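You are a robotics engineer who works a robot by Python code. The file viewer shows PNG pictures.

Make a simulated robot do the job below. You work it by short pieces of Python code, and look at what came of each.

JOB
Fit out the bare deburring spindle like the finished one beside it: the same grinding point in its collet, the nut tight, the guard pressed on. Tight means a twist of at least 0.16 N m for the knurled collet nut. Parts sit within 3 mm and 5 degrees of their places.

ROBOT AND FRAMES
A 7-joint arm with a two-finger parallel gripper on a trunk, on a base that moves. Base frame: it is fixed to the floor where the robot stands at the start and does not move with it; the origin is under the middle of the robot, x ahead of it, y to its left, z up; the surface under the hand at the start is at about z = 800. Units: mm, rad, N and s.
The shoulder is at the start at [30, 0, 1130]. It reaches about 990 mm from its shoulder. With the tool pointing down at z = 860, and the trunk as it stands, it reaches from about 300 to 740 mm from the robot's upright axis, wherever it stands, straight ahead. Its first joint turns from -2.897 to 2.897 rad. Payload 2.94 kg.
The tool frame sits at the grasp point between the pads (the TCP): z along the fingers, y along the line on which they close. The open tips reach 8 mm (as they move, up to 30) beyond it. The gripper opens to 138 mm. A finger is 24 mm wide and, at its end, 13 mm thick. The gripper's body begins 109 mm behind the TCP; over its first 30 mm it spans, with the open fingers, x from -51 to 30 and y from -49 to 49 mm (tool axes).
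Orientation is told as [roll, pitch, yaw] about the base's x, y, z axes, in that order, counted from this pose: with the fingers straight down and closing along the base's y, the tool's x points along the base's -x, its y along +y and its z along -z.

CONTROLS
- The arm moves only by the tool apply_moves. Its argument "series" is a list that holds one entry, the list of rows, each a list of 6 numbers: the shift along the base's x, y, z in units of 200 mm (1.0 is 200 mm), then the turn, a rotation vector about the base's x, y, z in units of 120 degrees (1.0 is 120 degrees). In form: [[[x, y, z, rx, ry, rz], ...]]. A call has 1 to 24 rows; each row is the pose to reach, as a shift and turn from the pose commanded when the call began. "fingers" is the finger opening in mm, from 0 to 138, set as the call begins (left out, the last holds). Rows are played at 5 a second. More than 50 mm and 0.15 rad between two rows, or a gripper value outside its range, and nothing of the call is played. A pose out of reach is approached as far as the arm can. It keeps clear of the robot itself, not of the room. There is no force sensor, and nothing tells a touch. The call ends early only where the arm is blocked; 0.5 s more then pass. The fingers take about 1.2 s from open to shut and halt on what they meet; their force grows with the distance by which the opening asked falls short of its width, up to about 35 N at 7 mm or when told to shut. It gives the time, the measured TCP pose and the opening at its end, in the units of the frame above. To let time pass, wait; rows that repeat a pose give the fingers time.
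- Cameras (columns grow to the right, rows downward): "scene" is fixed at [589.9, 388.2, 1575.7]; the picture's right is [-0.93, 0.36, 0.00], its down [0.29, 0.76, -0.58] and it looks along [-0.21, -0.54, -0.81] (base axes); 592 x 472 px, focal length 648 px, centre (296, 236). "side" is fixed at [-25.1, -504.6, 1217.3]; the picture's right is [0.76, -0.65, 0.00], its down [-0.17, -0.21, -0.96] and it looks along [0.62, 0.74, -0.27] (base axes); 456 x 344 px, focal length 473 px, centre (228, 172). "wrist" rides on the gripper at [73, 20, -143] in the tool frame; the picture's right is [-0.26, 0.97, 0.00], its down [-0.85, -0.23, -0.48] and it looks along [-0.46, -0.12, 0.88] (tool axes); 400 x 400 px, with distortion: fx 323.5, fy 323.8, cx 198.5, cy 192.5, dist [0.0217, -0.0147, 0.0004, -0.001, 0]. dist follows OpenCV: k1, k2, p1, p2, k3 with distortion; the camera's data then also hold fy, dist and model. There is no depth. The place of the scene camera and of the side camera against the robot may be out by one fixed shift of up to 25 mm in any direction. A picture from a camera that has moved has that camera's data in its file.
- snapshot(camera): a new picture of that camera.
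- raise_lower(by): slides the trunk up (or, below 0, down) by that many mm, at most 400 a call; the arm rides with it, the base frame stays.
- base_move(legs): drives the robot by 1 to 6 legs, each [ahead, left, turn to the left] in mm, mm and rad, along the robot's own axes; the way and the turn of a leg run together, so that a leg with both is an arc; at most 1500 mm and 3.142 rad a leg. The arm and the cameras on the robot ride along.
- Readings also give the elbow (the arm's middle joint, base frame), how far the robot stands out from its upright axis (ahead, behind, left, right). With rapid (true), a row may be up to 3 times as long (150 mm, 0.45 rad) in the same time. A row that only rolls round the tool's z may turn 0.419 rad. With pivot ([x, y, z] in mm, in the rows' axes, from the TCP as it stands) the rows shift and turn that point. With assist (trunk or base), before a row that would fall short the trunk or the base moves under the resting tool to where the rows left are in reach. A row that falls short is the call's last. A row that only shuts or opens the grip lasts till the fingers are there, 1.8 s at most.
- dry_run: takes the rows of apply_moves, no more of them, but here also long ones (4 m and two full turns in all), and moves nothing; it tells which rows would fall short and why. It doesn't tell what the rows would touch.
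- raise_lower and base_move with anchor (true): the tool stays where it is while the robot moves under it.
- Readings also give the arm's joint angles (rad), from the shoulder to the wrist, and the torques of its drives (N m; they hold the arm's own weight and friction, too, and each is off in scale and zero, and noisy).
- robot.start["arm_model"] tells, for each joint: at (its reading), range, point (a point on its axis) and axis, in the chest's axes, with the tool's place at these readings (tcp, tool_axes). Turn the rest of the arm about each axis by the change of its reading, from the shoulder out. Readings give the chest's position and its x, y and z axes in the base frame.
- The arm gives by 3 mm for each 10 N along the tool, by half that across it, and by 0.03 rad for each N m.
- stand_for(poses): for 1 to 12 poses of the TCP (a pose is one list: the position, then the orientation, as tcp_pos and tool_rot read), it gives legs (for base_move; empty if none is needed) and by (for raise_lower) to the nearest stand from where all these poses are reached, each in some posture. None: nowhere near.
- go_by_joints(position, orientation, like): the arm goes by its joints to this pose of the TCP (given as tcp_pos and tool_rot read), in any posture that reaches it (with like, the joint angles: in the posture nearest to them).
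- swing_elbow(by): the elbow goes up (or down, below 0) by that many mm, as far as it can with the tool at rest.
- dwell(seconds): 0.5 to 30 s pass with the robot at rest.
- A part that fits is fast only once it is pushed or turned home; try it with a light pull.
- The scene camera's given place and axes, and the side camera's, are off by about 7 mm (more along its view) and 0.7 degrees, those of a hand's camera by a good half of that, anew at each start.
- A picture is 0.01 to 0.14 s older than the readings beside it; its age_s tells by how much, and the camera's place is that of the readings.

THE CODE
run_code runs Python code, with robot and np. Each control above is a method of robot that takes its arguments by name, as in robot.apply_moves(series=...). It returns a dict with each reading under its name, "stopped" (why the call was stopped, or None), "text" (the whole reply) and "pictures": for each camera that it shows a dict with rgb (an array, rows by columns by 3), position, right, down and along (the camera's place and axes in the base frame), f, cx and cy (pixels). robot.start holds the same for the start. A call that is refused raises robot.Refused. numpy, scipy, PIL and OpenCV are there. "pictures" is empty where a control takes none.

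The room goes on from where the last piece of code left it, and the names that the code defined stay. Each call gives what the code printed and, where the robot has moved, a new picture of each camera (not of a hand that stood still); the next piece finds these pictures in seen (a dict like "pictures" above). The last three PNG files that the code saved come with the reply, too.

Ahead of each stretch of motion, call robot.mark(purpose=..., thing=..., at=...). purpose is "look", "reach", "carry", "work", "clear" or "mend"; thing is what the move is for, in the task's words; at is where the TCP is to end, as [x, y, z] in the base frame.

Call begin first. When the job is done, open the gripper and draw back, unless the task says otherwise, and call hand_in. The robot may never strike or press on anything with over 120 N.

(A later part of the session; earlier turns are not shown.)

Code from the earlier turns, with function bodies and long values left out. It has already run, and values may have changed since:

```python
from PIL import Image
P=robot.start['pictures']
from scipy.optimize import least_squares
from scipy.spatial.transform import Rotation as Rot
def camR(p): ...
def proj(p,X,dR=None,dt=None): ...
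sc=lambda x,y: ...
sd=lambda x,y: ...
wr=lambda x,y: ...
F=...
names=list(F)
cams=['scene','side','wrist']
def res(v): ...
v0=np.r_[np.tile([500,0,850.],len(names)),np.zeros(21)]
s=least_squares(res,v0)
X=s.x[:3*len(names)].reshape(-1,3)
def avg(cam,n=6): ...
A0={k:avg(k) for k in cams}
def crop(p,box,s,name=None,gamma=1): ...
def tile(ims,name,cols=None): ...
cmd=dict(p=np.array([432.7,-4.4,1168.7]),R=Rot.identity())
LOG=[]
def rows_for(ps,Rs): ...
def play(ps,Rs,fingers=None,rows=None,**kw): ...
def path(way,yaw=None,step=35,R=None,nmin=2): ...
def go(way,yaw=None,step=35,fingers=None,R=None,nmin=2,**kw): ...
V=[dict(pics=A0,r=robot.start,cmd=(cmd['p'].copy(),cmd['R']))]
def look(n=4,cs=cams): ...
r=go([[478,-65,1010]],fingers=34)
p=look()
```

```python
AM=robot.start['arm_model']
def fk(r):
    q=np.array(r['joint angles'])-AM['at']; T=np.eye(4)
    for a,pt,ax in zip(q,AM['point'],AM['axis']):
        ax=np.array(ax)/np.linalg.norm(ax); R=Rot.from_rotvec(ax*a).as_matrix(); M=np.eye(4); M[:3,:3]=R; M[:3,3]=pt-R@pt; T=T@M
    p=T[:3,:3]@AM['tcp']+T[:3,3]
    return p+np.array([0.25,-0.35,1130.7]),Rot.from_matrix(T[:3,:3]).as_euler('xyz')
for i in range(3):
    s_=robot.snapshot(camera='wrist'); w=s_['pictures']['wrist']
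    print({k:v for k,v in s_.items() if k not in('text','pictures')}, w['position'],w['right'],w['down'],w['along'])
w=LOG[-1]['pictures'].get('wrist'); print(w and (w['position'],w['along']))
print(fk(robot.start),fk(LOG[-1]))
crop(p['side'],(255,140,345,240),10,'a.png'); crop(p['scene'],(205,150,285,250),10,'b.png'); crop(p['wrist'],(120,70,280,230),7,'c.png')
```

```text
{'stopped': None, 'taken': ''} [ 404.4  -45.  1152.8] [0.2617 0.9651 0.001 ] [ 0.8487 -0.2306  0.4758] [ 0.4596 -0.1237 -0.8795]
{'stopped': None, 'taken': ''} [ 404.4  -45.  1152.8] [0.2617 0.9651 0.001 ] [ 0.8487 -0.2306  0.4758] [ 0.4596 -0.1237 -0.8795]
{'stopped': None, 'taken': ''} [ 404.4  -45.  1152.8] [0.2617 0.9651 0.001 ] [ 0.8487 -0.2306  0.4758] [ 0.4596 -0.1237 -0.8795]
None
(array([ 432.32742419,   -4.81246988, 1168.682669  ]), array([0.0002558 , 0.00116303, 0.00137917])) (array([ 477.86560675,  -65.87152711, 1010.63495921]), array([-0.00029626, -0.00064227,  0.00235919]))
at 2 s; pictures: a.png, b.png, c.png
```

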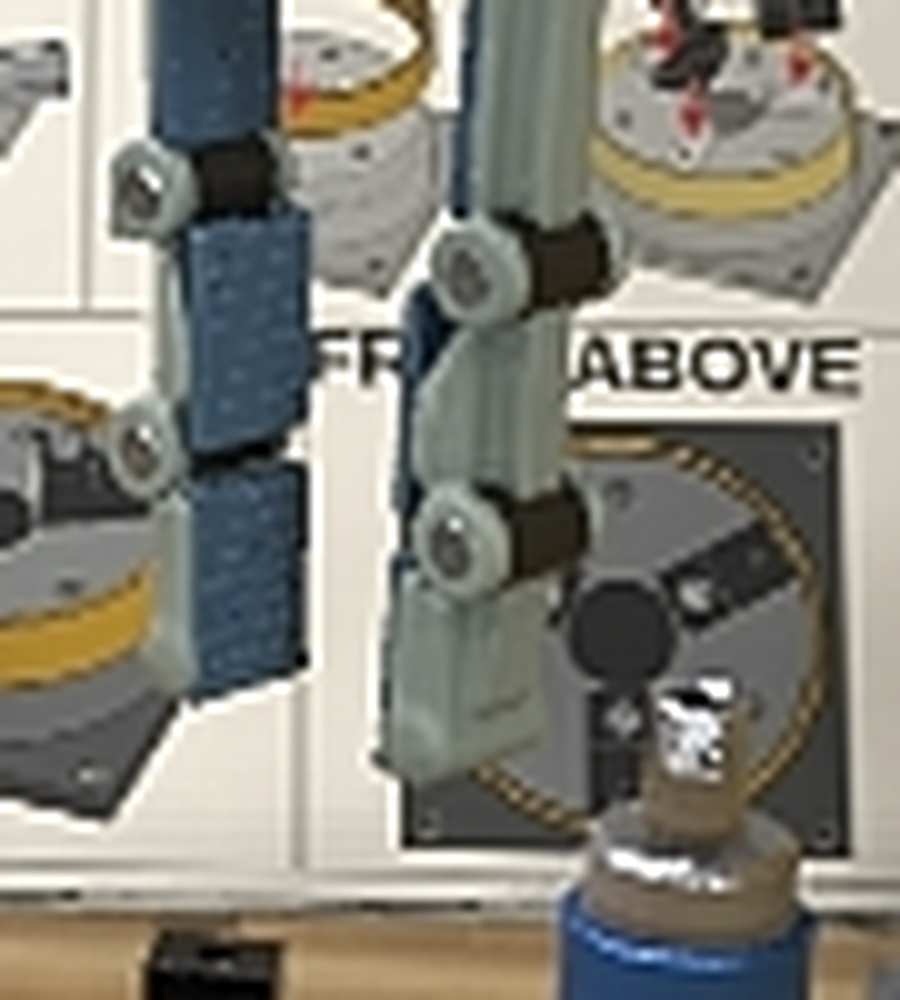

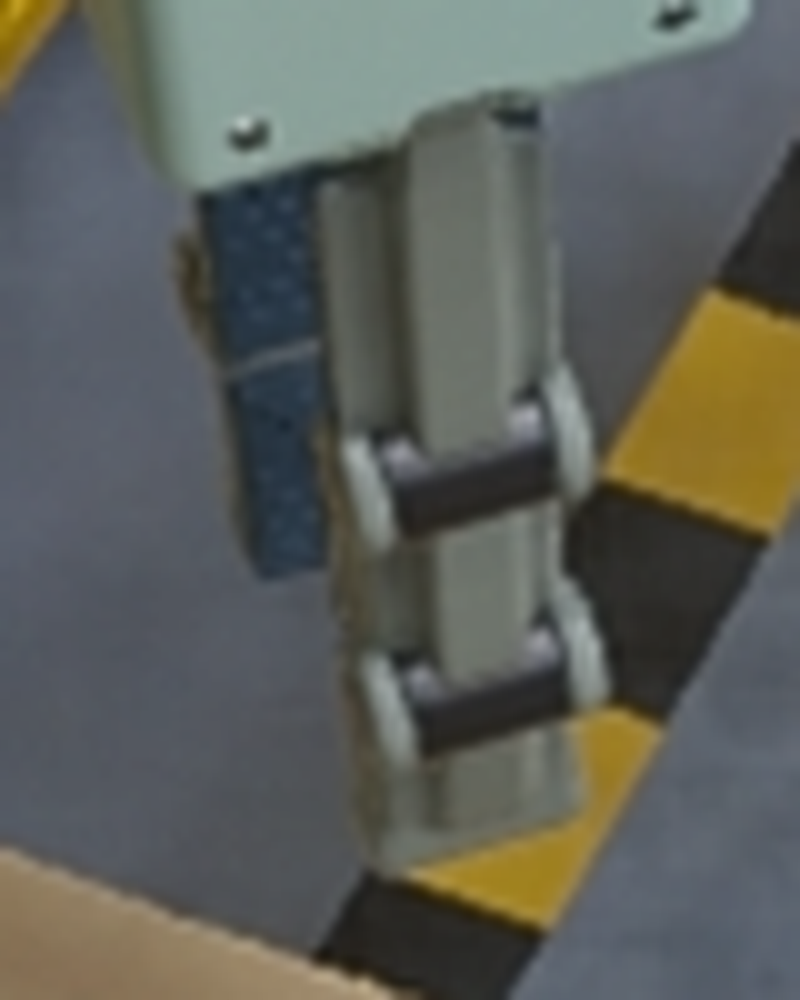

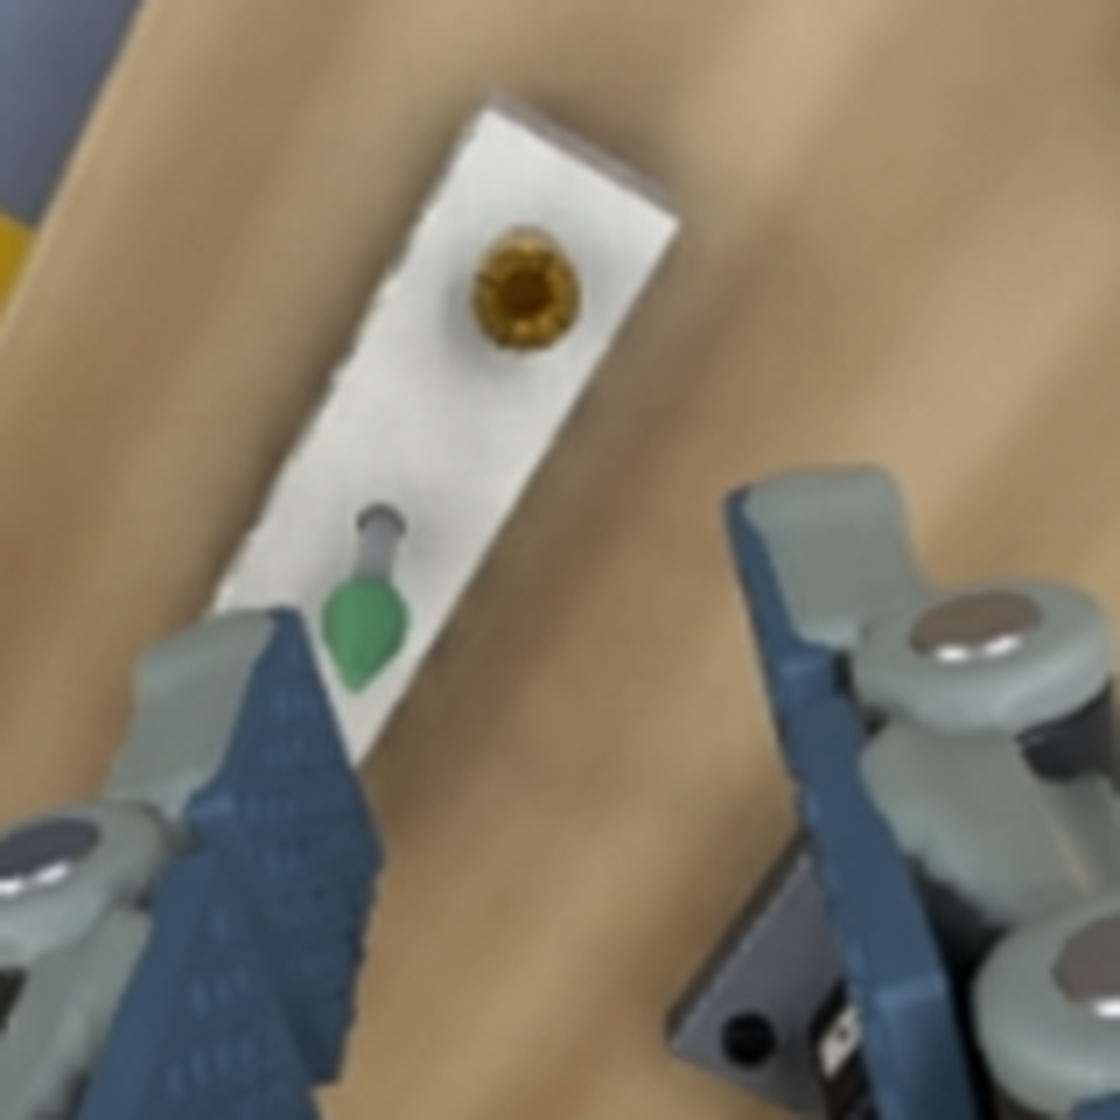

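```python
T0=np.diag([-1.,1,-1])   # tool axes at zero orientation
def toolR(rot): return Rot.from_euler('xyz',rot).as_matrix()@T0
RC0=camR(A0['wrist'])@toolR(robot.start['tool_rot'])   # rows: camera axes in tool
RC0=(RC0+camR(V[1]['pics']['wrist'])@toolR(V[1]['r']['tool_rot']))/2
U_,_,V_=np.linalg.svd(RC0); RC0=U_@V_
CW0=np.array([72.6,19.7,-142.8])
WI={k:A0['wrist'][k] for k in('f','fy','cx','cy','dist')}
def pix(q,I):
    x=q[...,0]/q[...,2]; y=q[...,1]/q[...,2]
    if 'dist' in I:
        k1,k2,p1,p2,k3=I['dist']; r2=x*x+y*y; k=1+k1*r2+k2*r2*r2
        x,y=x*k+2*p1*x*y+p2*(r2+2*x*x), y*k+p1*(r2+2*y*y)+2*p2*x*y
    return np.stack([I['f']*x+I['cx'],I.get('fy',I['f'])*y+I['cy']],-1)
OBS=[]  # (view,cam,name,uv,sigma)
for n in F:
    for k in F[n]: OBS.append((0,k,n,F[n][k],0.5 if n not in('fpink','fguard','spin') else .7))
def add(v,cam,org,s,d,sig=0.4):
    for n,(x,y) in d.items(): OBS.append((v,cam,n,(org[0]+x/s,org[1]+y/s),sig))
add(1,'wrist',(120,70),7,dict(collet=(526,299),green=(355,692),greenb=(381,524),r1=(487,105),r2=(681,224),b3=(748,1041)))
add(1,'wrist',(0,0),3,dict(nut=(1015,422),guard=(1031,166),f3=(786,930)))
add(1,'wrist',(120,70),7,dict(T34_mn=(295,607),T34_mf=(383,858),T34_pn=(724,492)),.6)
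add(1,'wrist',(0,0),3,dict(T34_m1=(378,577),T34_m2=(302,745),T34_p1=(779,477),T34_p2=(851,621)))
add(1,'side',(255,140),10,dict(T34_pn=(195,703),T34_pf=(305,665),T34_mn=(380,760),T34_p1=(138,452),T34_p2=(142,187),T34_m1=(452,545),T34_m2=(465,270)),.5)
add(1,'scene',(205,150),10,dict(T34_mf=(255,578)),.6)
add(0,'side',(180,0),5,dict(T138_pn=(118,430),T138_pf=(180,425),T138_mn=(450,468)),.7)
add(0,'scene',(240,0),4,dict(T138_mf=(93,347),T138_mn=(187,322)),.6)
add(0,'wrist',(0,0),1,dict(T138_mn=(60,197),T138_mf=(80,234),T138_pn=(338,128),T138_pf=(340,172)),1.2)
def vprior(v):
    r=v['r']; Rm=toolR(r['tool_rot']); pf,rf=fk(r)
    ps=[np.array(r['tcp_pos']),pf]
    if 'wrist' in v['pics']:
        w=v['pics']['wrist']; Rw=camR(w).T@RC0
        Rm=Rot.from_matrix([Rm,Rw,toolR(rf)]).mean().as_matrix()
        ps.append(w['position']-Rm@CW0)
    if not v.get('contact'): ps.append(v['cmd'][0])
    return np.mean(ps,0),Rm
SOL=dict(X={},c=np.zeros((3,6)),sh=np.zeros(3),dv={})
def vpose(i,S=None):
    S=S or SOL; v=V[i]
    if 'pr' not in v: v['pr']=vprior(v)
    d=S['dv'].get(i,np.zeros(6)); return v['pr'][0]+d[3:],Rot.from_rotvec(d[:3]).as_matrix()@v['pr'][1]
def campose(i,cam,S=None):
    S=S or SOL; c=S['c'][cams.index(cam)]; dR=Rot.from_rotvec(c[:3]).as_matrix()
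    if cam=='wrist':
        p,R=vpose(i,S); return p+R@(CW0+c[3:]),dR.T@RC0@R.T,WI
    return A0[cam]['position']+S['sh']+c[3:],dR.T@camR(A0[cam]),A0[cam]
def pj(i,cam,X,tool=False,S=None):
    X=np.asarray(X,float)
    if tool: p,R=vpose(i,S); X=X@R.T+p
    C,R,I=campose(i,cam,S); return pix((X-C)@R.T,I)
def finger_pri(X):
    r=[]
    for pre in set(n.split('_')[0] for n in X if n[0]=='T' and '_' in n):
        g=lambda s:X.get(pre+'_'+s)
        for s in('mn','pn','mf','pf'):
            if g(s) is not None: r.append((g(s)[0]-(11.7 if s[1]=='n' else -11.7))/.4)
        for a,b,sy in(('mn','pn',-1),('mf','pf',-1),('mn','mf',1),('pn','pf',1),('m1','p1',-1),('m2','p2',-1)):
            if g(a) is not None and g(b) is not None:
                r+=[(g(a)[1]-sy*g(b)[1])/.15,(g(a)[2]-g(b)[2])/.15]
                if sy<0: r.append((g(a)[0]-g(b)[0])/.15)
    return r
EXTRA=[lambda X:[(X[n][2]-X['b1'][2])/.1 for n in('b2','b3','f1','f2','f3')]+[(X[n][2]-X['r1'][2])/.15 for n in('r2','r3','r4')]]
def BA(show=True):
    ns=list(dict.fromkeys(o[2] for o in OBS)); vs=sorted(set(o[0] for o in OBS))
    G={}
    for o in OBS: G.setdefault((o[0],o[1],o[2][0]=='T'),[]).append(o)
    def un(v):
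        k=3*len(ns); return dict(X=dict(zip(ns,v[:k].reshape(-1,3))),c=v[k:k+18].reshape(3,6),sh=v[k+18:k+21],dv=dict(zip(vs,v[k+21:].reshape(-1,6))))
    def res(v):
        S=un(v); r=[]
        for (i,cam,t),os in G.items():
            r+=list(((pj(i,cam,[S['X'][o[2]] for o in os],t,S)-[o[3] for o in os])/np.array([o[4] for o in os])[:,None]).ravel())
        for j in range(3):
            s=1 if j<2 else .55
            r+=list(S['c'][j,:3]/(0.008*s))+list(S['c'][j,3:]/(5*s))
        r+=list(S['sh']/12)
        for i in vs: r+=list(S['dv'][i][:3]/0.001)+list(S['dv'][i][3:]/0.45)
        r+=finger_pri(S['X'])
        for e in EXTRA: r+=list(e(S['X']))
        return np.array(r)
    v0=np.r_[np.ravel([SOL['X'].get(n,[0,0,20] if n[0]=='T' else [550,0,850]) for n in ns]),SOL['c'].ravel(),SOL['sh'],np.ravel([SOL['dv'].get(i,np.zeros(6)) for i in vs])]
    s=least_squares(res,v0,x_scale='jac',loss='soft_l1',f_scale=2); SOL.update(un(s.x))
    sd=np.sqrt(np.diag(np.linalg.pinv(s.jac.T@s.jac)))
    if show:
        for k,n in enumerate(ns):
            if show is True or n in show: print(n,SOL['X'][n].round(2),sd[3*k:3*k+3].round(2))
        print(SOL['c'].round(4),SOL['sh'].round(1),'rms',np.sqrt(np.mean(s.fun**2)))
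        for i in vs[-4:]: print(i,vpose(i)[0].round(2),'cmd',V[i]['cmd'][0].round(2),SOL['dv'][i].round(4))
        for o in OBS:
            e=pj(o[0],o[1],SOL['X'][o[2]],o[2][0]=='T')-o[3]
            if np.abs(e).max()>2.2*o[4]: print('out',o[:3],e.round(1))
np.set_printoptions(suppress=True,linewidth=150)
BA()
```

```text
spin [624.99 -19.55 940.77] [1.21 0.93 3.27]
collet [483.5  -69.7  841.14] [0.85 0.69 3.37]
nut [553.37  65.85 830.73] [1.08 0.94 3.36]
guard [464.26  62.23 864.72] [0.85 0.83 3.23]
pink [ 547.27 -132.68  881.16] [1.01 0.89 3.3 ]
green [ 516.45 -101.24  882.06] [0.86 0.71 3.27]
pinkb [ 547.74 -133.12  822.4 ] [1.12 0.94 3.45]
greenb [ 515.76 -101.46  822.47] [0.96 0.78 3.43]
b1 [577.02 -20.06 818.27] [1.16 0.89 3.45]
b2 [624.84  28.3  818.27] [1.32 0.98 3.45]
b3 [625.28 -67.84 818.28] [1.38 0.88 3.45]
f1 [746.67  -5.02 818.27] [1.8  1.13 3.45]
f2 [794.12  43.45 818.27] [2.03 1.24 3.45]
f3 [794.02 -53.19 818.28] [2.3  1.13 3.45]
r1 [460.58 -68.95 822.31] [0.86 0.71 3.37]
r2 [483.28 -46.65 822.31] [0.89 0.72 3.37]
r3 [ 570.78 -134.14  822.31] [1.18 0.97 3.37]
r4 [ 548.78 -156.01  822.32] [1.26 1.05 3.37]
fpink [793.13  -5.2  985.74] [2.96 1.33 3.56]
fguard [794.78  -4.84 958.57] [3.03 1.38 3.65]
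T34_mn [ 11.73 -17.46  23.89] [0.25 0.24 2.96]
T34_mf [-11.76 -17.46  23.9 ] [0.25 0.24 2.96]
T34_pn [11.78 17.45 23.91] [0.25 0.24 2.97]
T34_m1 [ 12.74 -30.78 -12.57] [0.41 0.3  2.96]
T34_m2 [ 13.11 -31.56 -53.21] [0.51 0.35 2.89]
T34_p1 [ 12.79  30.8  -12.54] [0.42 0.29 2.96]
T34_p2 [ 13.08  31.57 -53.23] [0.51 0.33 2.89]
T34_pf [-11.75  17.46  23.9 ] [0.26 0.25 2.96]
T138_pn [11.75 69.75  3.03] [0.26 0.51 2.89]
T138_pf [-11.75  69.74   3.04] [0.26 0.51 2.89]
T138_mn [ 11.77 -69.75   3.03] [0.25 0.51 2.89]
T138_mf [-11.76 -69.75   3.03] [0.26 0.51 2.89]
[[-0.0072  0.0022 -0.0029 -1.9789 -4.0692 -0.0425]
 [ 0.0004  0.0092  0.0029  1.585   2.65    2.1566]
 [-0.0037  0.0047 -0.0001 -0.274  -1.0192  0.6316]] [-2.2 -7.3 13.7] rms 0.4566586994790857
0 [ 432.94   -4.72 1168.54] cmd [ 432.7   -4.4 1168.7] [-0.0001 -0.0008  0.0004  0.1754  0.0624  0.1791]
1 [ 477.14  -65.42 1009.9 ] cmd [ 478.  -65. 1010.] [ 0.0001  0.0006 -0.0002 -0.1721 -0.0525 -0.1969]
at 2 s; pictures: none, as the robot has not moved
```

```python
EXTRA.append(lambda X:[(X['T138_pn'][2]-8)/.5])
BA(['collet','spin','r1','T34_mn'])
r=go([[483.8,-69,930],[483.8,-69.5,880]],step=30,fingers=26)
p=look()
crop(p['wrist'],(0,0,400,400),3,'a.png'); crop(p['wrist'],(130,80,270,220),8,'b.png');crop(p['side'],(255,230,375,330),9,'c.png')
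```

```text
spin [625.03 -19.5  935.92] [1.21 0.93 1.63]
collet [483.39 -69.72 836.25] [0.85 0.7  1.78]
r1 [460.45 -68.97 817.41] [0.86 0.71 1.78]
T34_mn [ 11.74 -17.49  28.7 ] [0.25 0.23 0.96]
[[-0.007   0.0026 -0.0032 -1.7198 -3.6556 -0.1925]
 [ 0.0005  0.0088  0.003   1.3475  2.2645  1.7293]
 [-0.0034  0.0047 -0.0002 -0.1754 -0.978   5.0981]] [-2.1 -7.4  9.3] rms 0.4681423736420052
0 [ 432.95   -4.7  1168.6 ] cmd [ 432.7   -4.4 1168.7] [-0.0001 -0.0008  0.0004  0.1781  0.0812  0.2311]
1 [ 477.14  -65.44 1009.85] cmd [ 478.  -65. 1010.] [ 0.0001  0.0006 -0.0002 -0.175  -0.0711 -0.2447]
t 3.6 cmd [483.8 -69.5 880. ] [0. 0. 0.] tcp [483.0, -69.3, 878.2] [-0.001, 0.0, 0.001] open 25.8 stop None
  q [-0.157, 0.607, -0.382, 1.937, 0.354, 0.661, -0.445] tau [-0.5, -23.27, -1.3, -4.94, 0.05, -0.12, 0.03]
view 2 [ 411.   -50.5 1020.9]
at 4 s; pictures: scene, wrist, side, a.png, b.png, c.png
```

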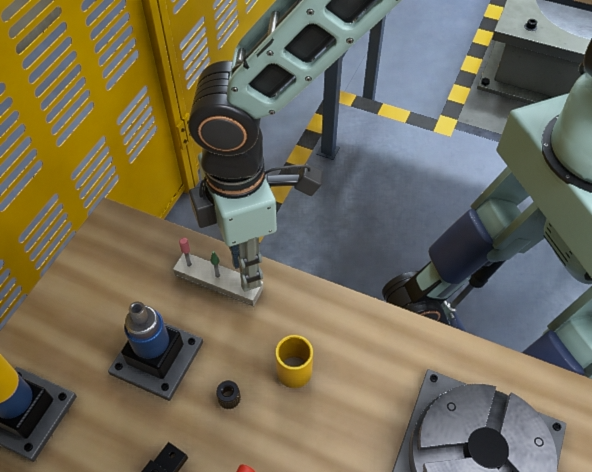

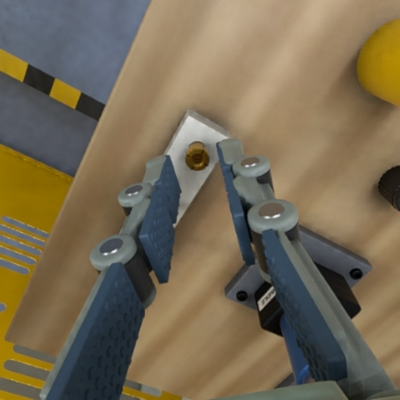

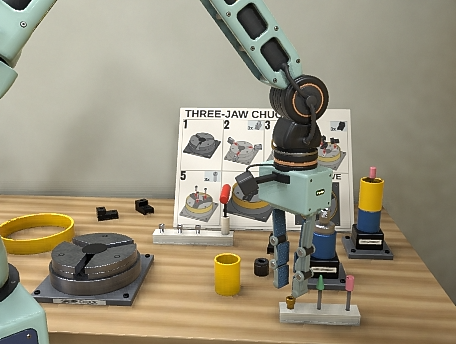

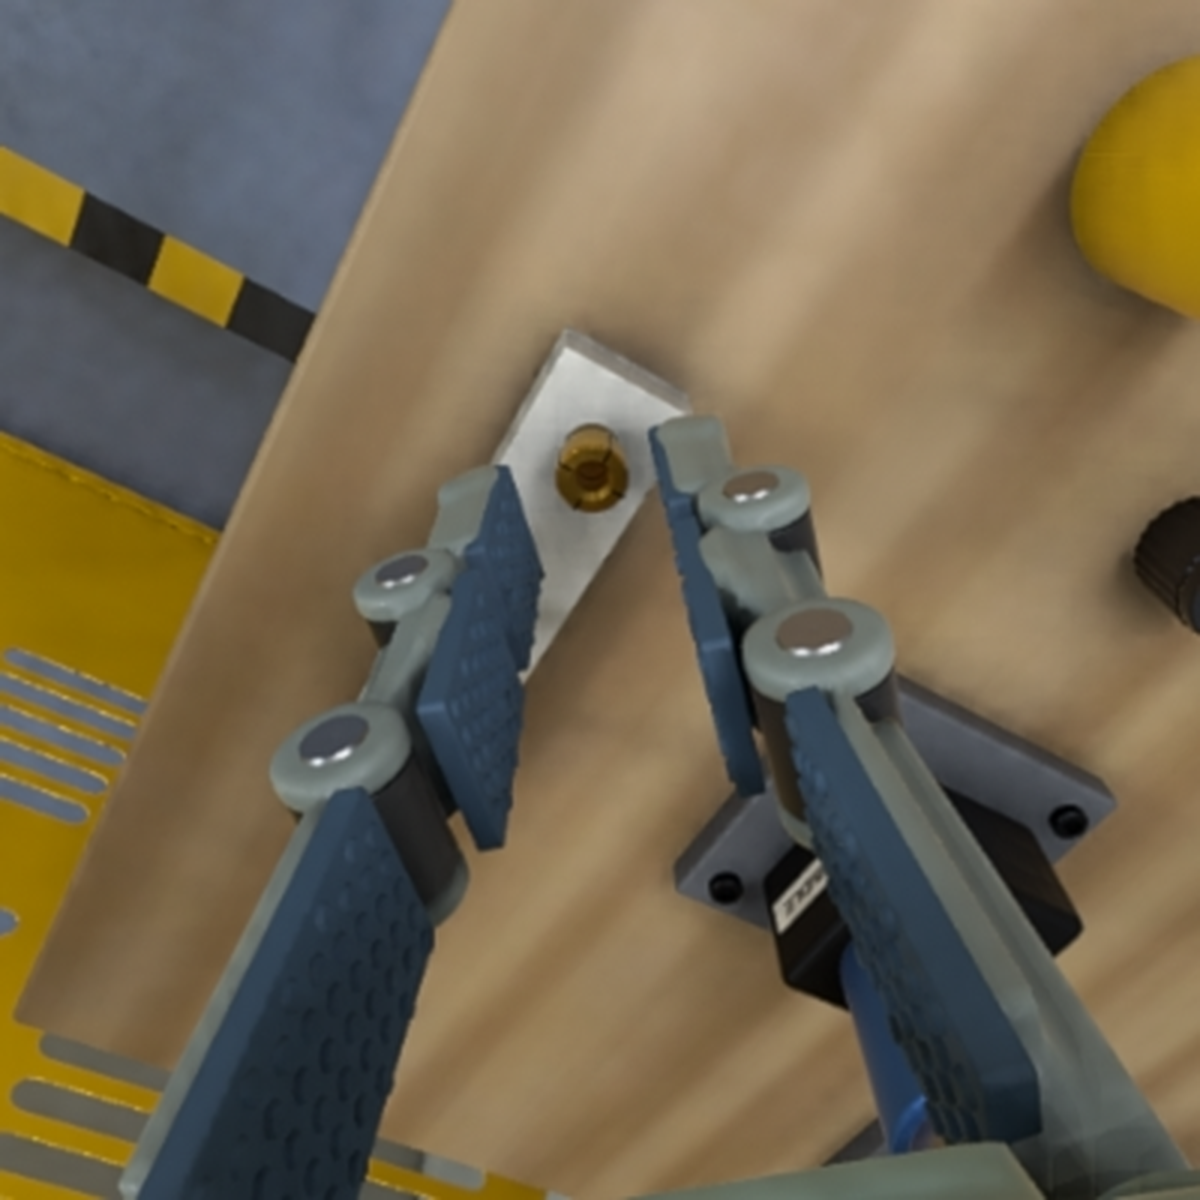

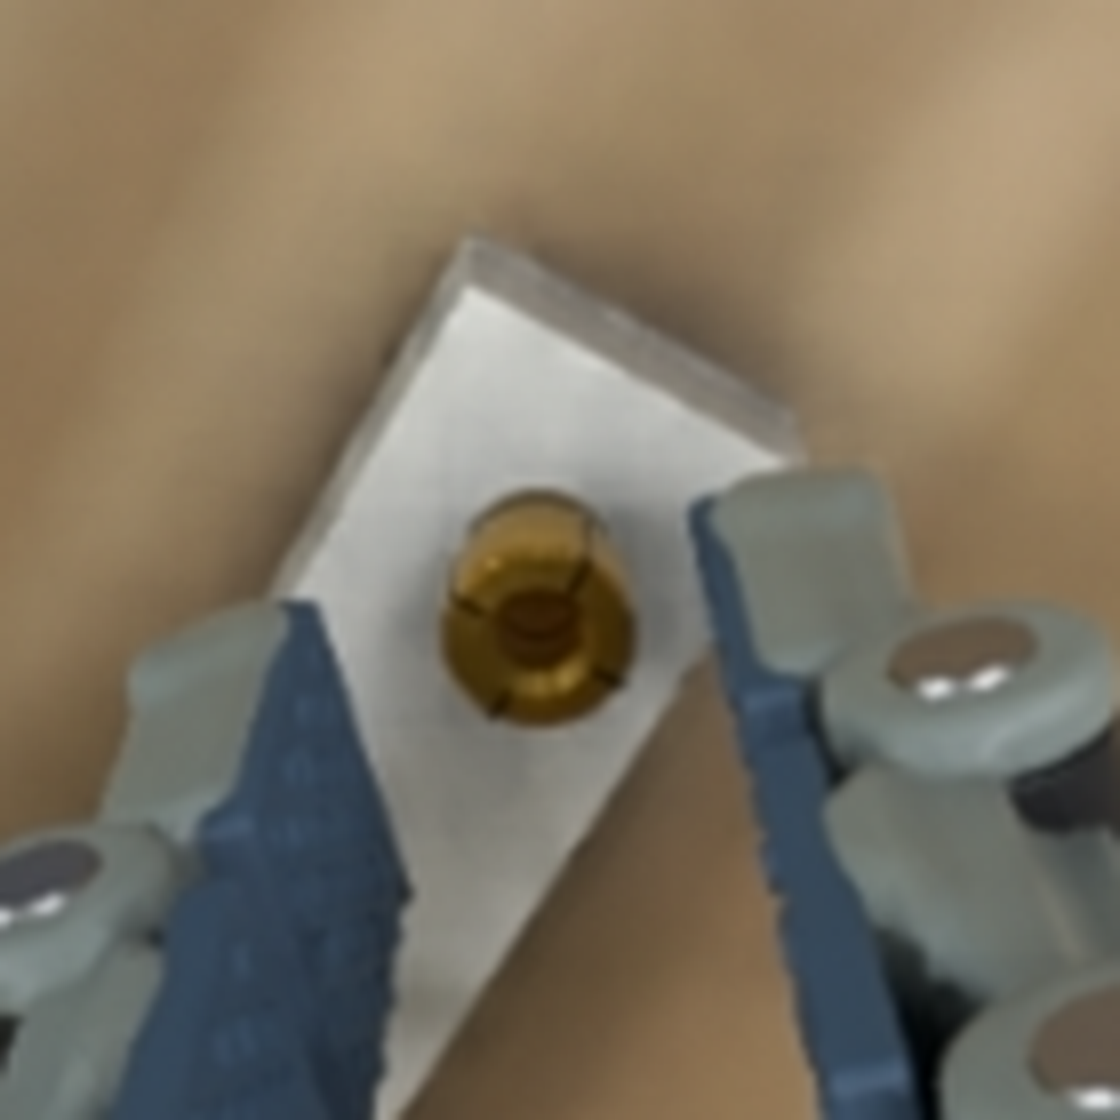

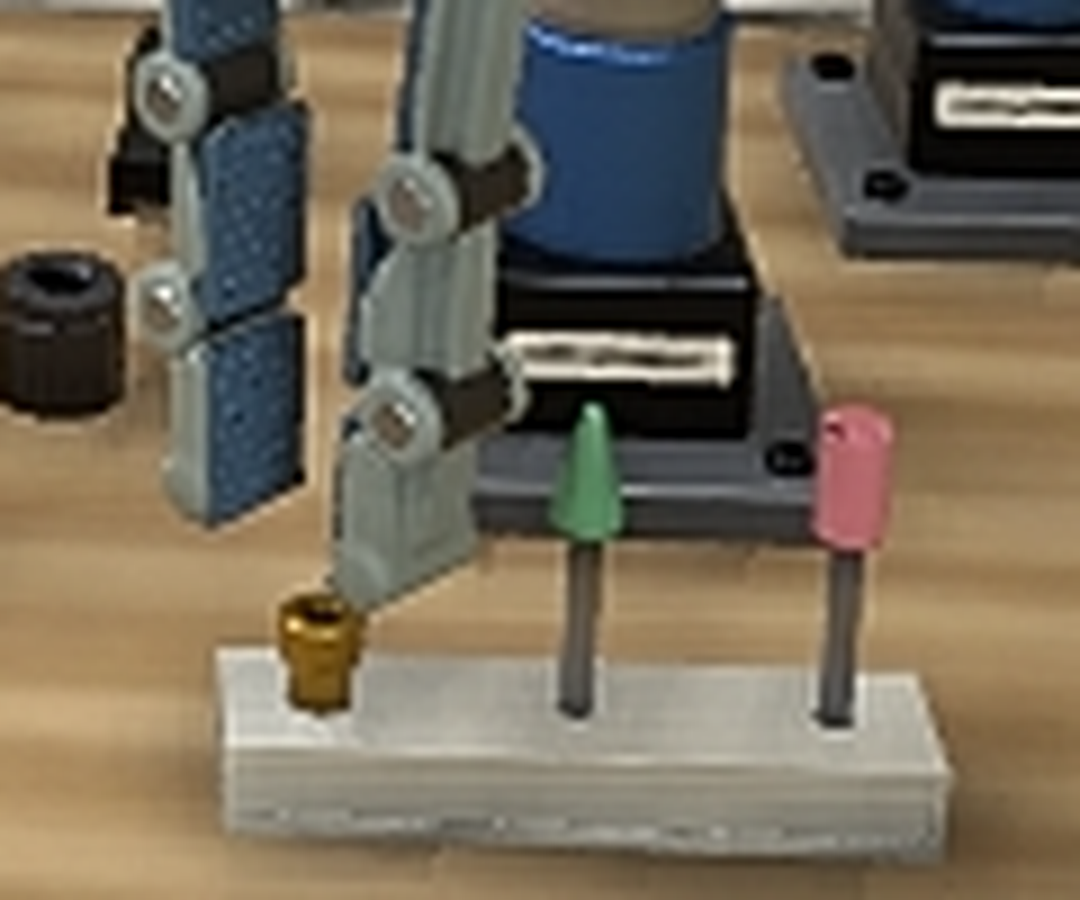

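```python
add(2,'wrist',(130,80),8,dict(collet=(538,643),r1=(467,285)),.3)
add(2,'wrist',(130,80),8,dict(T26_mn=(313,602),T26_mf=(411,895),T26_pn=(688,503)),.5)
add(2,'wrist',(0,0),3,dict(b3=(724,887),b2=(1068,821),T26_m1=(401,571),T26_m2=(333,740),T26_p1=(751,486),T26_p2=(814,631)))
add(2,'side',(255,230),9,dict(T26_pn=(213,527),T26_pf=(304,480),T26_p1=(160,305),T26_p2=(161,96),T26_m1=(394,423),T26_m2=(402,200)),.4)
EXTRA.append(lambda X:[(X['T26_'+s][k]-X['T34_'+s][k])/(.1 if k==0 else .5) for s in('m1','m2','mn') for k in(0,2)])
BA()
def ray(i,cam,uv):
    C,R,I=campose(i,cam); q=np.array([(uv[0]-I['cx'])/I['f'],(uv[1]-I['cy'])/I.get('fy',I['f']),1.])
    for _ in range(8): q[:2]-=(pix(q,I)-uv)/I['f']
    return C,q@R
def onz(i,cam,uv,z):
    C,d=ray(i,cam,uv); return C+d*(z-C[2])/d[2]
def circ(c,r,n=90):
    a=np.linspace(0,2*np.pi,n); return np.array(c)+r*np.stack([np.cos(a),np.sin(a),0*a],1)
from PIL import ImageDraw
def over(i,cam,box,s,cs,name=None,gamma=1,col=(0,255,0)):
    im=crop(V[i]['pics'][cam],box,s,gamma=gamma); d=ImageDraw.Draw(im)
    for c in cs:
        uv=(pj(i,cam,c)-box[:2])*s
        for u in uv: d.ellipse([u[0]-1,u[1]-1,u[0]+1,u[1]+1],fill=col)
    if name: im.save(name)
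    return im
c=SOL['X']['collet']; z=np.array([0,0,1.])
cs=[circ(c,7.2,40),circ(c-8*z,7.2,40),circ(c-18.8*z,5.3,30)]
tile([over(2,'wrist',(175,130,220,180),14,cs),over(0,'side',(278,288,304,316),24,cs),over(0,'scene',(233,268,259,296),24,cs)],'a.png')
```

```text
spin [625.78 -19.89 936.26] [0.99 0.84 1.4 ]
collet [484.36 -70.12 836.42] [0.61 0.46 1.31]
nut [554.31  65.52 825.87] [0.84 0.71 1.38]
guard [464.99  61.92 859.7 ] [0.66 0.63 1.24]
pink [ 548.06 -133.19  876.57] [0.81 0.72 1.26]
green [ 517.18 -101.7   877.37] [0.67 0.56 1.23]
pinkb [ 548.67 -133.69  817.74] [0.87 0.75 1.41]
greenb [ 516.64 -101.99  817.71] [0.72 0.6  1.38]
b1 [577.98 -20.49 813.74] [0.89 0.74 1.28]
b2 [625.99  27.89 813.73] [0.98 0.71 1.27]
b3 [626.11 -68.6  813.74] [0.97 0.62 1.28]
f1 [747.94  -5.52 813.73] [1.29 0.94 1.28]
f2 [795.48  43.   813.74] [1.45 1.04 1.28]
f3 [795.73 -53.7  813.74] [1.62 0.94 1.28]
r1 [461.66 -69.58 817.61] [0.58 0.46 1.24]
r2 [484.09 -47.11 817.61] [0.68 0.56 1.24]
r3 [ 571.76 -134.74  817.62] [0.91 0.77 1.24]
r4 [ 549.69 -156.58  817.62] [1.05 0.85 1.25]
fpink [794.27  -5.47 981.55] [2.65 1.23 1.97]
fguard [796.    -5.14 954.33] [2.71 1.28 2.08]
T34_mn [ 11.76 -17.46  28.44] [0.18 0.22 0.89]
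T34_mf [-11.74 -17.46  28.46] [0.24 0.23 0.89]
T34_pn [11.82 17.45 28.47] [0.21 0.22 0.89]
T34_m1 [ 13.02 -30.75  -8.15] [0.32 0.25 0.92]
T34_m2 [ 13.35 -31.57 -48.6 ] [0.39 0.28 0.86]
T34_p1 [13.07 30.8  -8.12] [0.33 0.24 0.93]
T34_p2 [ 13.35  31.64 -48.61] [0.4  0.27 0.87]
T34_pf [-11.73  17.46  28.46] [0.25 0.24 0.89]
T138_pn [11.77 69.91  7.89] [0.25 0.45 0.5 ]
T138_pf [-11.75  69.9    7.89] [0.26 0.45 0.52]
T138_mn [ 11.79 -69.92   7.88] [0.25 0.45 0.52]
T138_mf [-11.76 -69.92   7.88] [0.26 0.45 0.52]
T26_mn [ 11.75 -13.29  28.17] [0.18 0.19 0.9 ]
T26_mf [-11.86 -13.3   28.16] [0.25 0.2  0.91]
T26_pn [11.77 13.27 28.18] [0.2  0.19 0.91]
T26_m1 [ 13.02 -26.83  -8.38] [0.32 0.23 0.93]
T26_m2 [ 13.35 -27.64 -48.9 ] [0.39 0.25 0.86]
T26_p1 [12.98 26.78 -8.42] [0.33 0.22 0.93]
T26_p2 [ 13.33  27.64 -48.9 ] [0.4  0.24 0.87]
T26_pf [-11.85  13.28  28.16] [0.26 0.21 0.91]
[[-0.0068  0.0001 -0.0014 -1.9148 -3.5323 -0.0223]
 [ 0.0008  0.0106  0.0008  1.3875  2.2463  1.5575]
 [-0.0063  0.0046 -0.0002  0.2741 -0.8495  5.3193]] [-2.9 -6.8  9.4] rms 0.47593487756172875
0 [ 432.97   -4.81 1168.61] cmd [ 432.7   -4.4 1168.7] [-0.0003 -0.0009  0.0003  0.1992 -0.0322  0.249 ]
1 [ 477.58  -65.74 1009.84] cmd [ 478.  -65. 1010.] [-0.0002  0.0002 -0.0004  0.2667 -0.3712 -0.2562]
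2 [483.05 -69.22 879.11] cmd [483.8 -69.5 880. ] [ 0.0002  0.0002  0.0002 -0.5137  0.4253 -0.0059]
at 4 s; pictures: a.png
```

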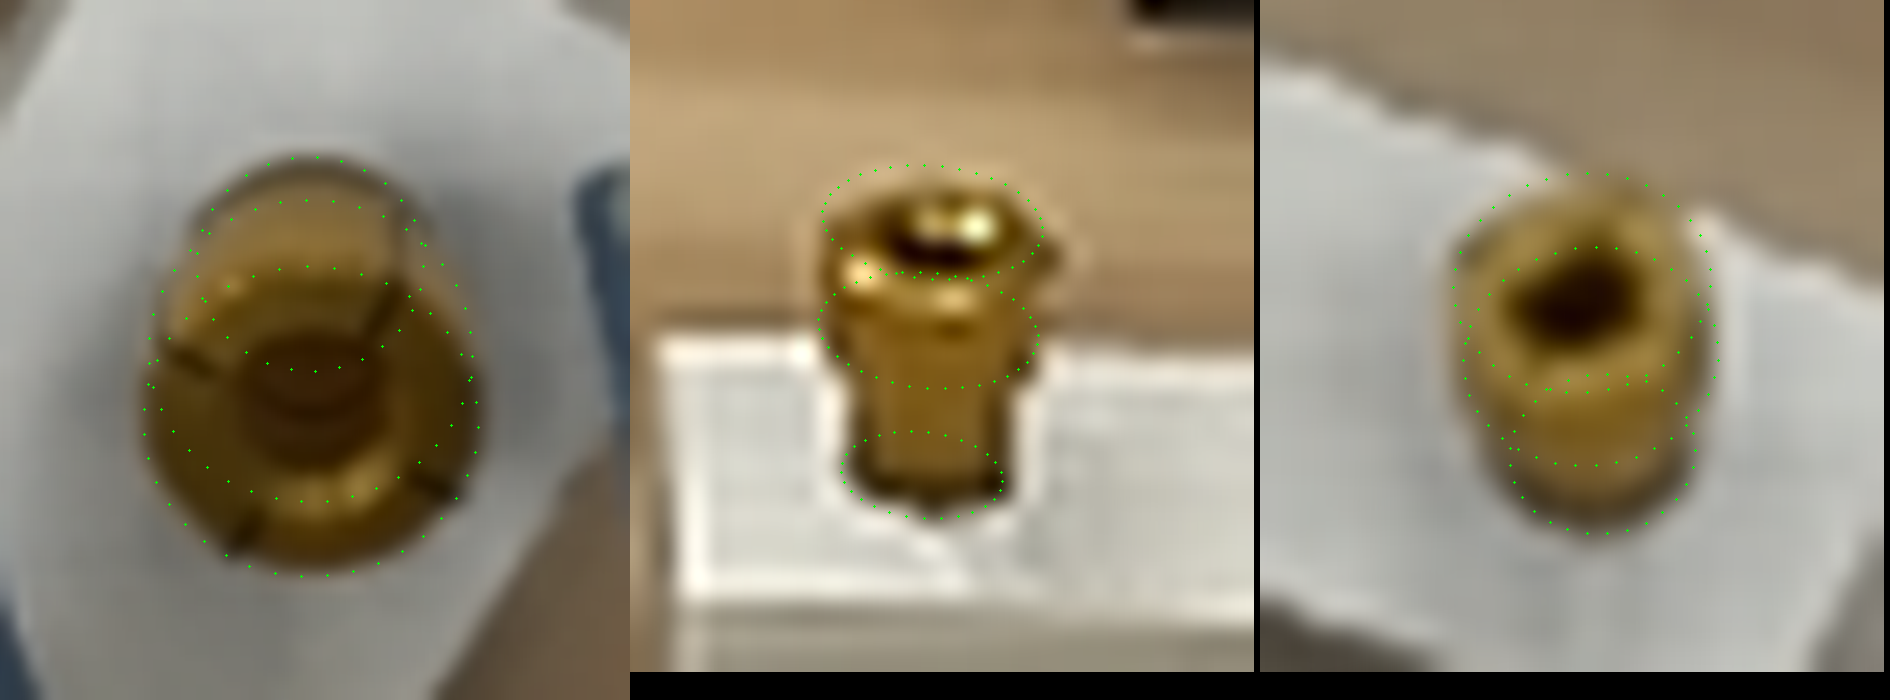

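```python
robot.mark(purpose='reach',thing='collet',at=[485,-70.3,857.3])
r=go([[484.9,-70.3,868],[485.0,-70.3,857.3]],step=10)
def grip(w,n=1): return play([cmd['p']]*n,[cmd['R']]*n,fingers=w)
r=grip(8)
p=look()
crop(p['wrist'],(130,80,270,220),8,'b.png');crop(p['side'],(255,240,345,330),11,'c.png')
```

```text
t 4.6 cmd [485.  -70.3 857.3] [0. 0. 0.] tcp [484.3, -70.3, 856.0] [-0.001, 0.0, 0.001] open 25.8 stop None
  q [-0.134, 0.658, -0.356, 1.932, 0.375, 0.618, -0.464] tau [-0.06, -22.98, -1.11, -5.14, 0.18, -0.07, 0.01]
t 5.3 cmd [485.  -70.3 857.3] [0. 0. 0.] tcp [484.4, -70.3, 855.8] [-0.001, 0.0, 0.001] open 15.3 stop None
  q [-0.134, 0.658, -0.356, 1.932, 0.375, 0.616, -0.464] tau [-0.43, -23.13, -1.31, -4.96, 0.05, -0.03, 0.05]
view 3 [411.7 -51.5 999.1]
at 5 s; pictures: scene, wrist, side, b.png, c.png
```

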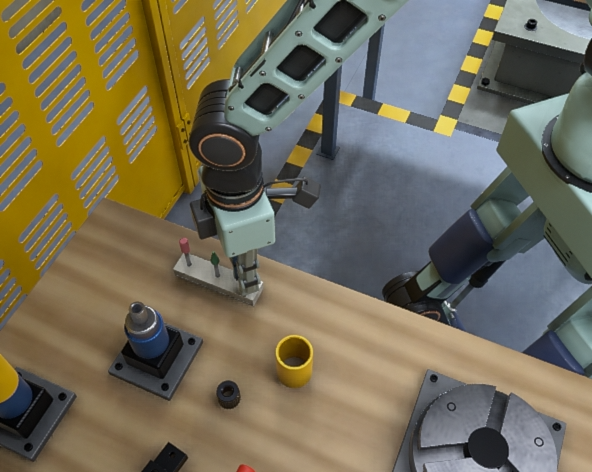

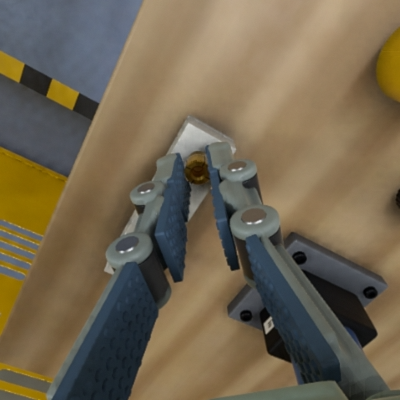

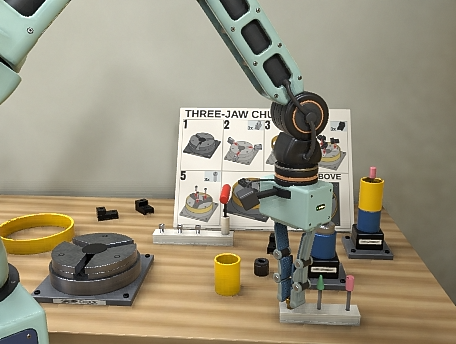

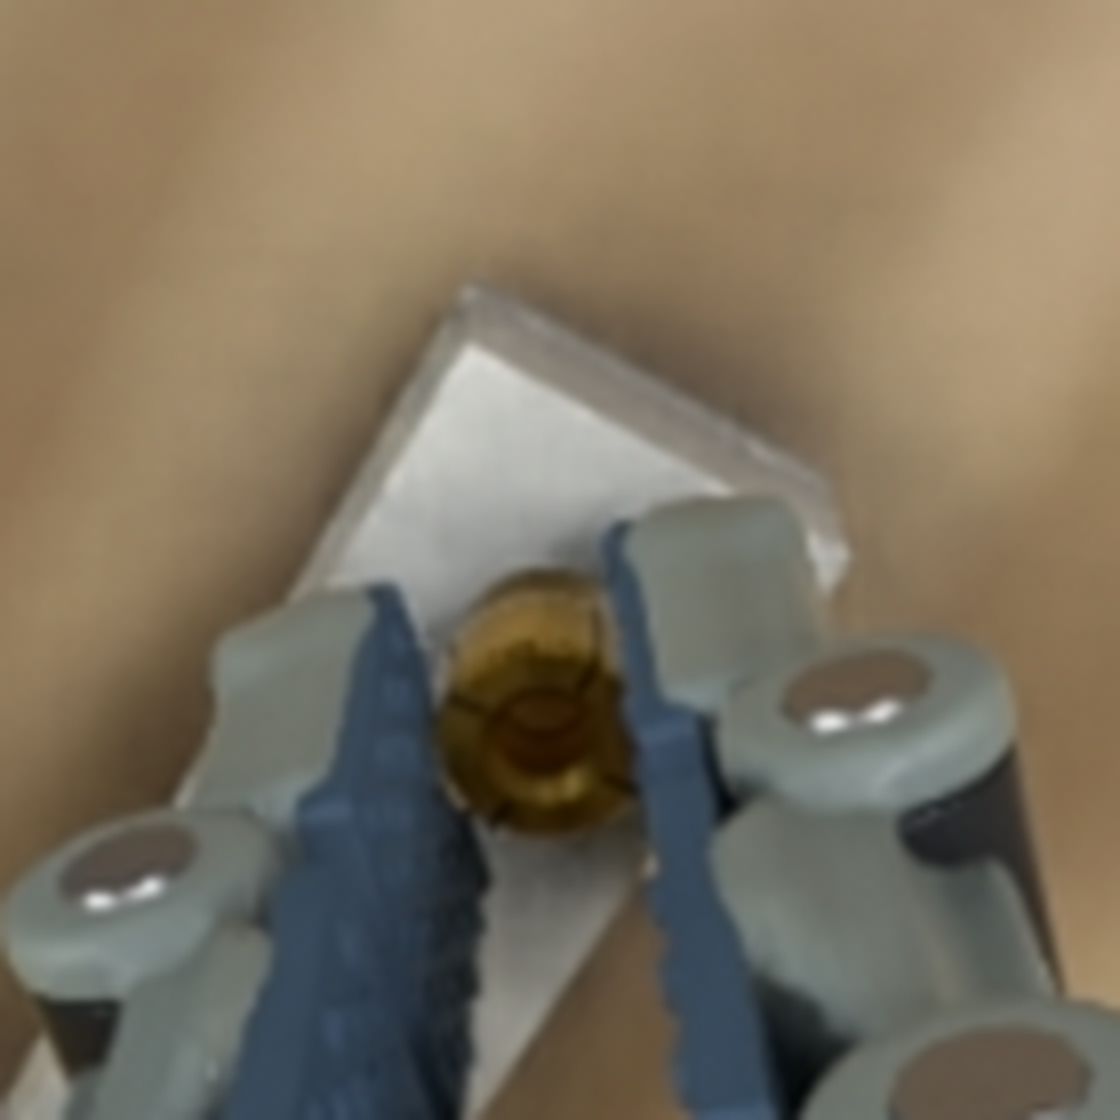

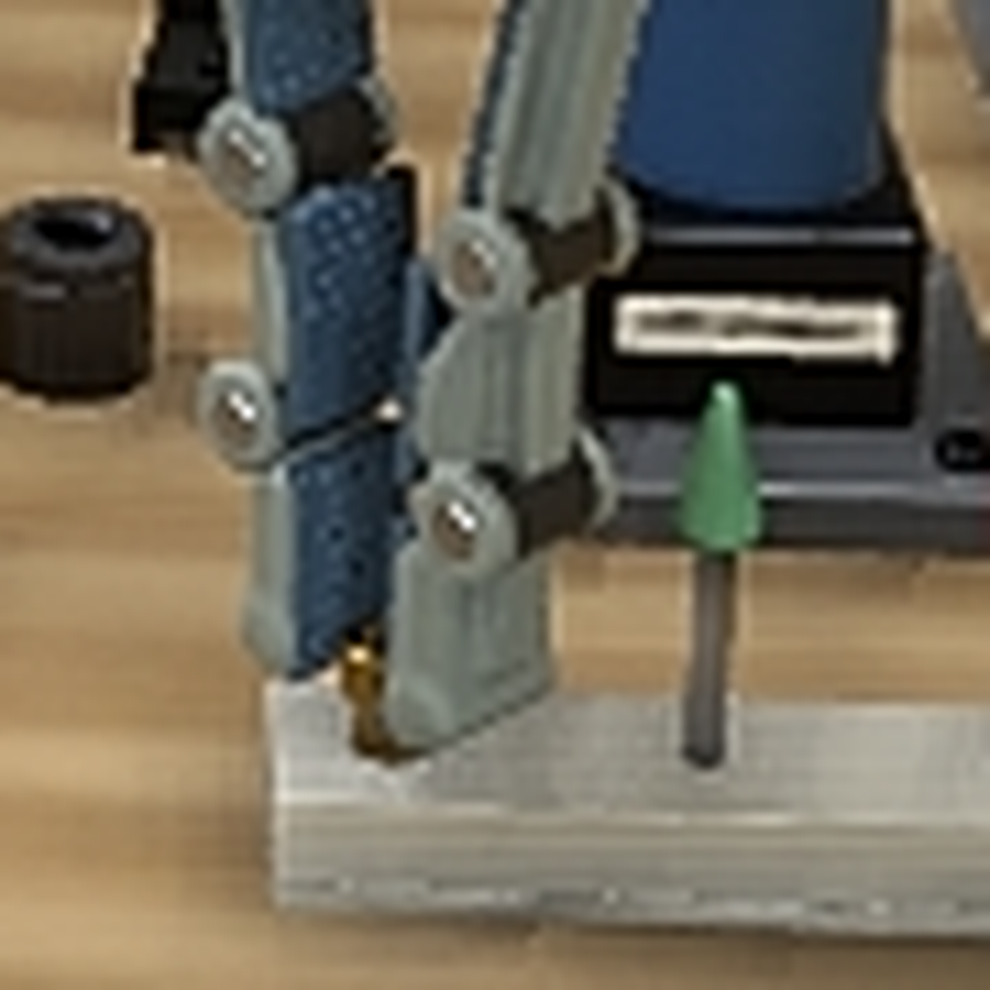

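```python
robot.mark(purpose='carry',thing='collet',at=[626.3,-20,1025])
ps,Rs=path([[485,-70.3,880],[485,-70.3,905],[505,-63,975],[570,-40,1030],[615,-24,1036],[626.3,-20,1028]],step=22)
print(len(ps)); r=play(ps,Rs)
p=look()
crop(p['wrist'],(150,90,250,210),10,'a.png');crop(p['side'],(290,150,370,250),11,'b.png');crop(p['scene'],(80,230,190,360),9,'c.png')
```

```text
16
t 9.0 cmd [ 626.3  -20.  1028. ] [0. 0. 0.] tcp [626.0, -21.0, 1026.5] [-0.001, 0.0, 0.003] open 13.0 stop None
  q [-0.213, 0.726, -0.429, 1.225, 0.295, 1.251, -0.213] tau [-0.54, -29.13, -1.62, -7.23, 0.2, -0.07, 0.01]
view 4 [ 553.5   -1.4 1170. ]
at 9 s; pictures: scene, wrist, side, a.png, b.png, c.png
```

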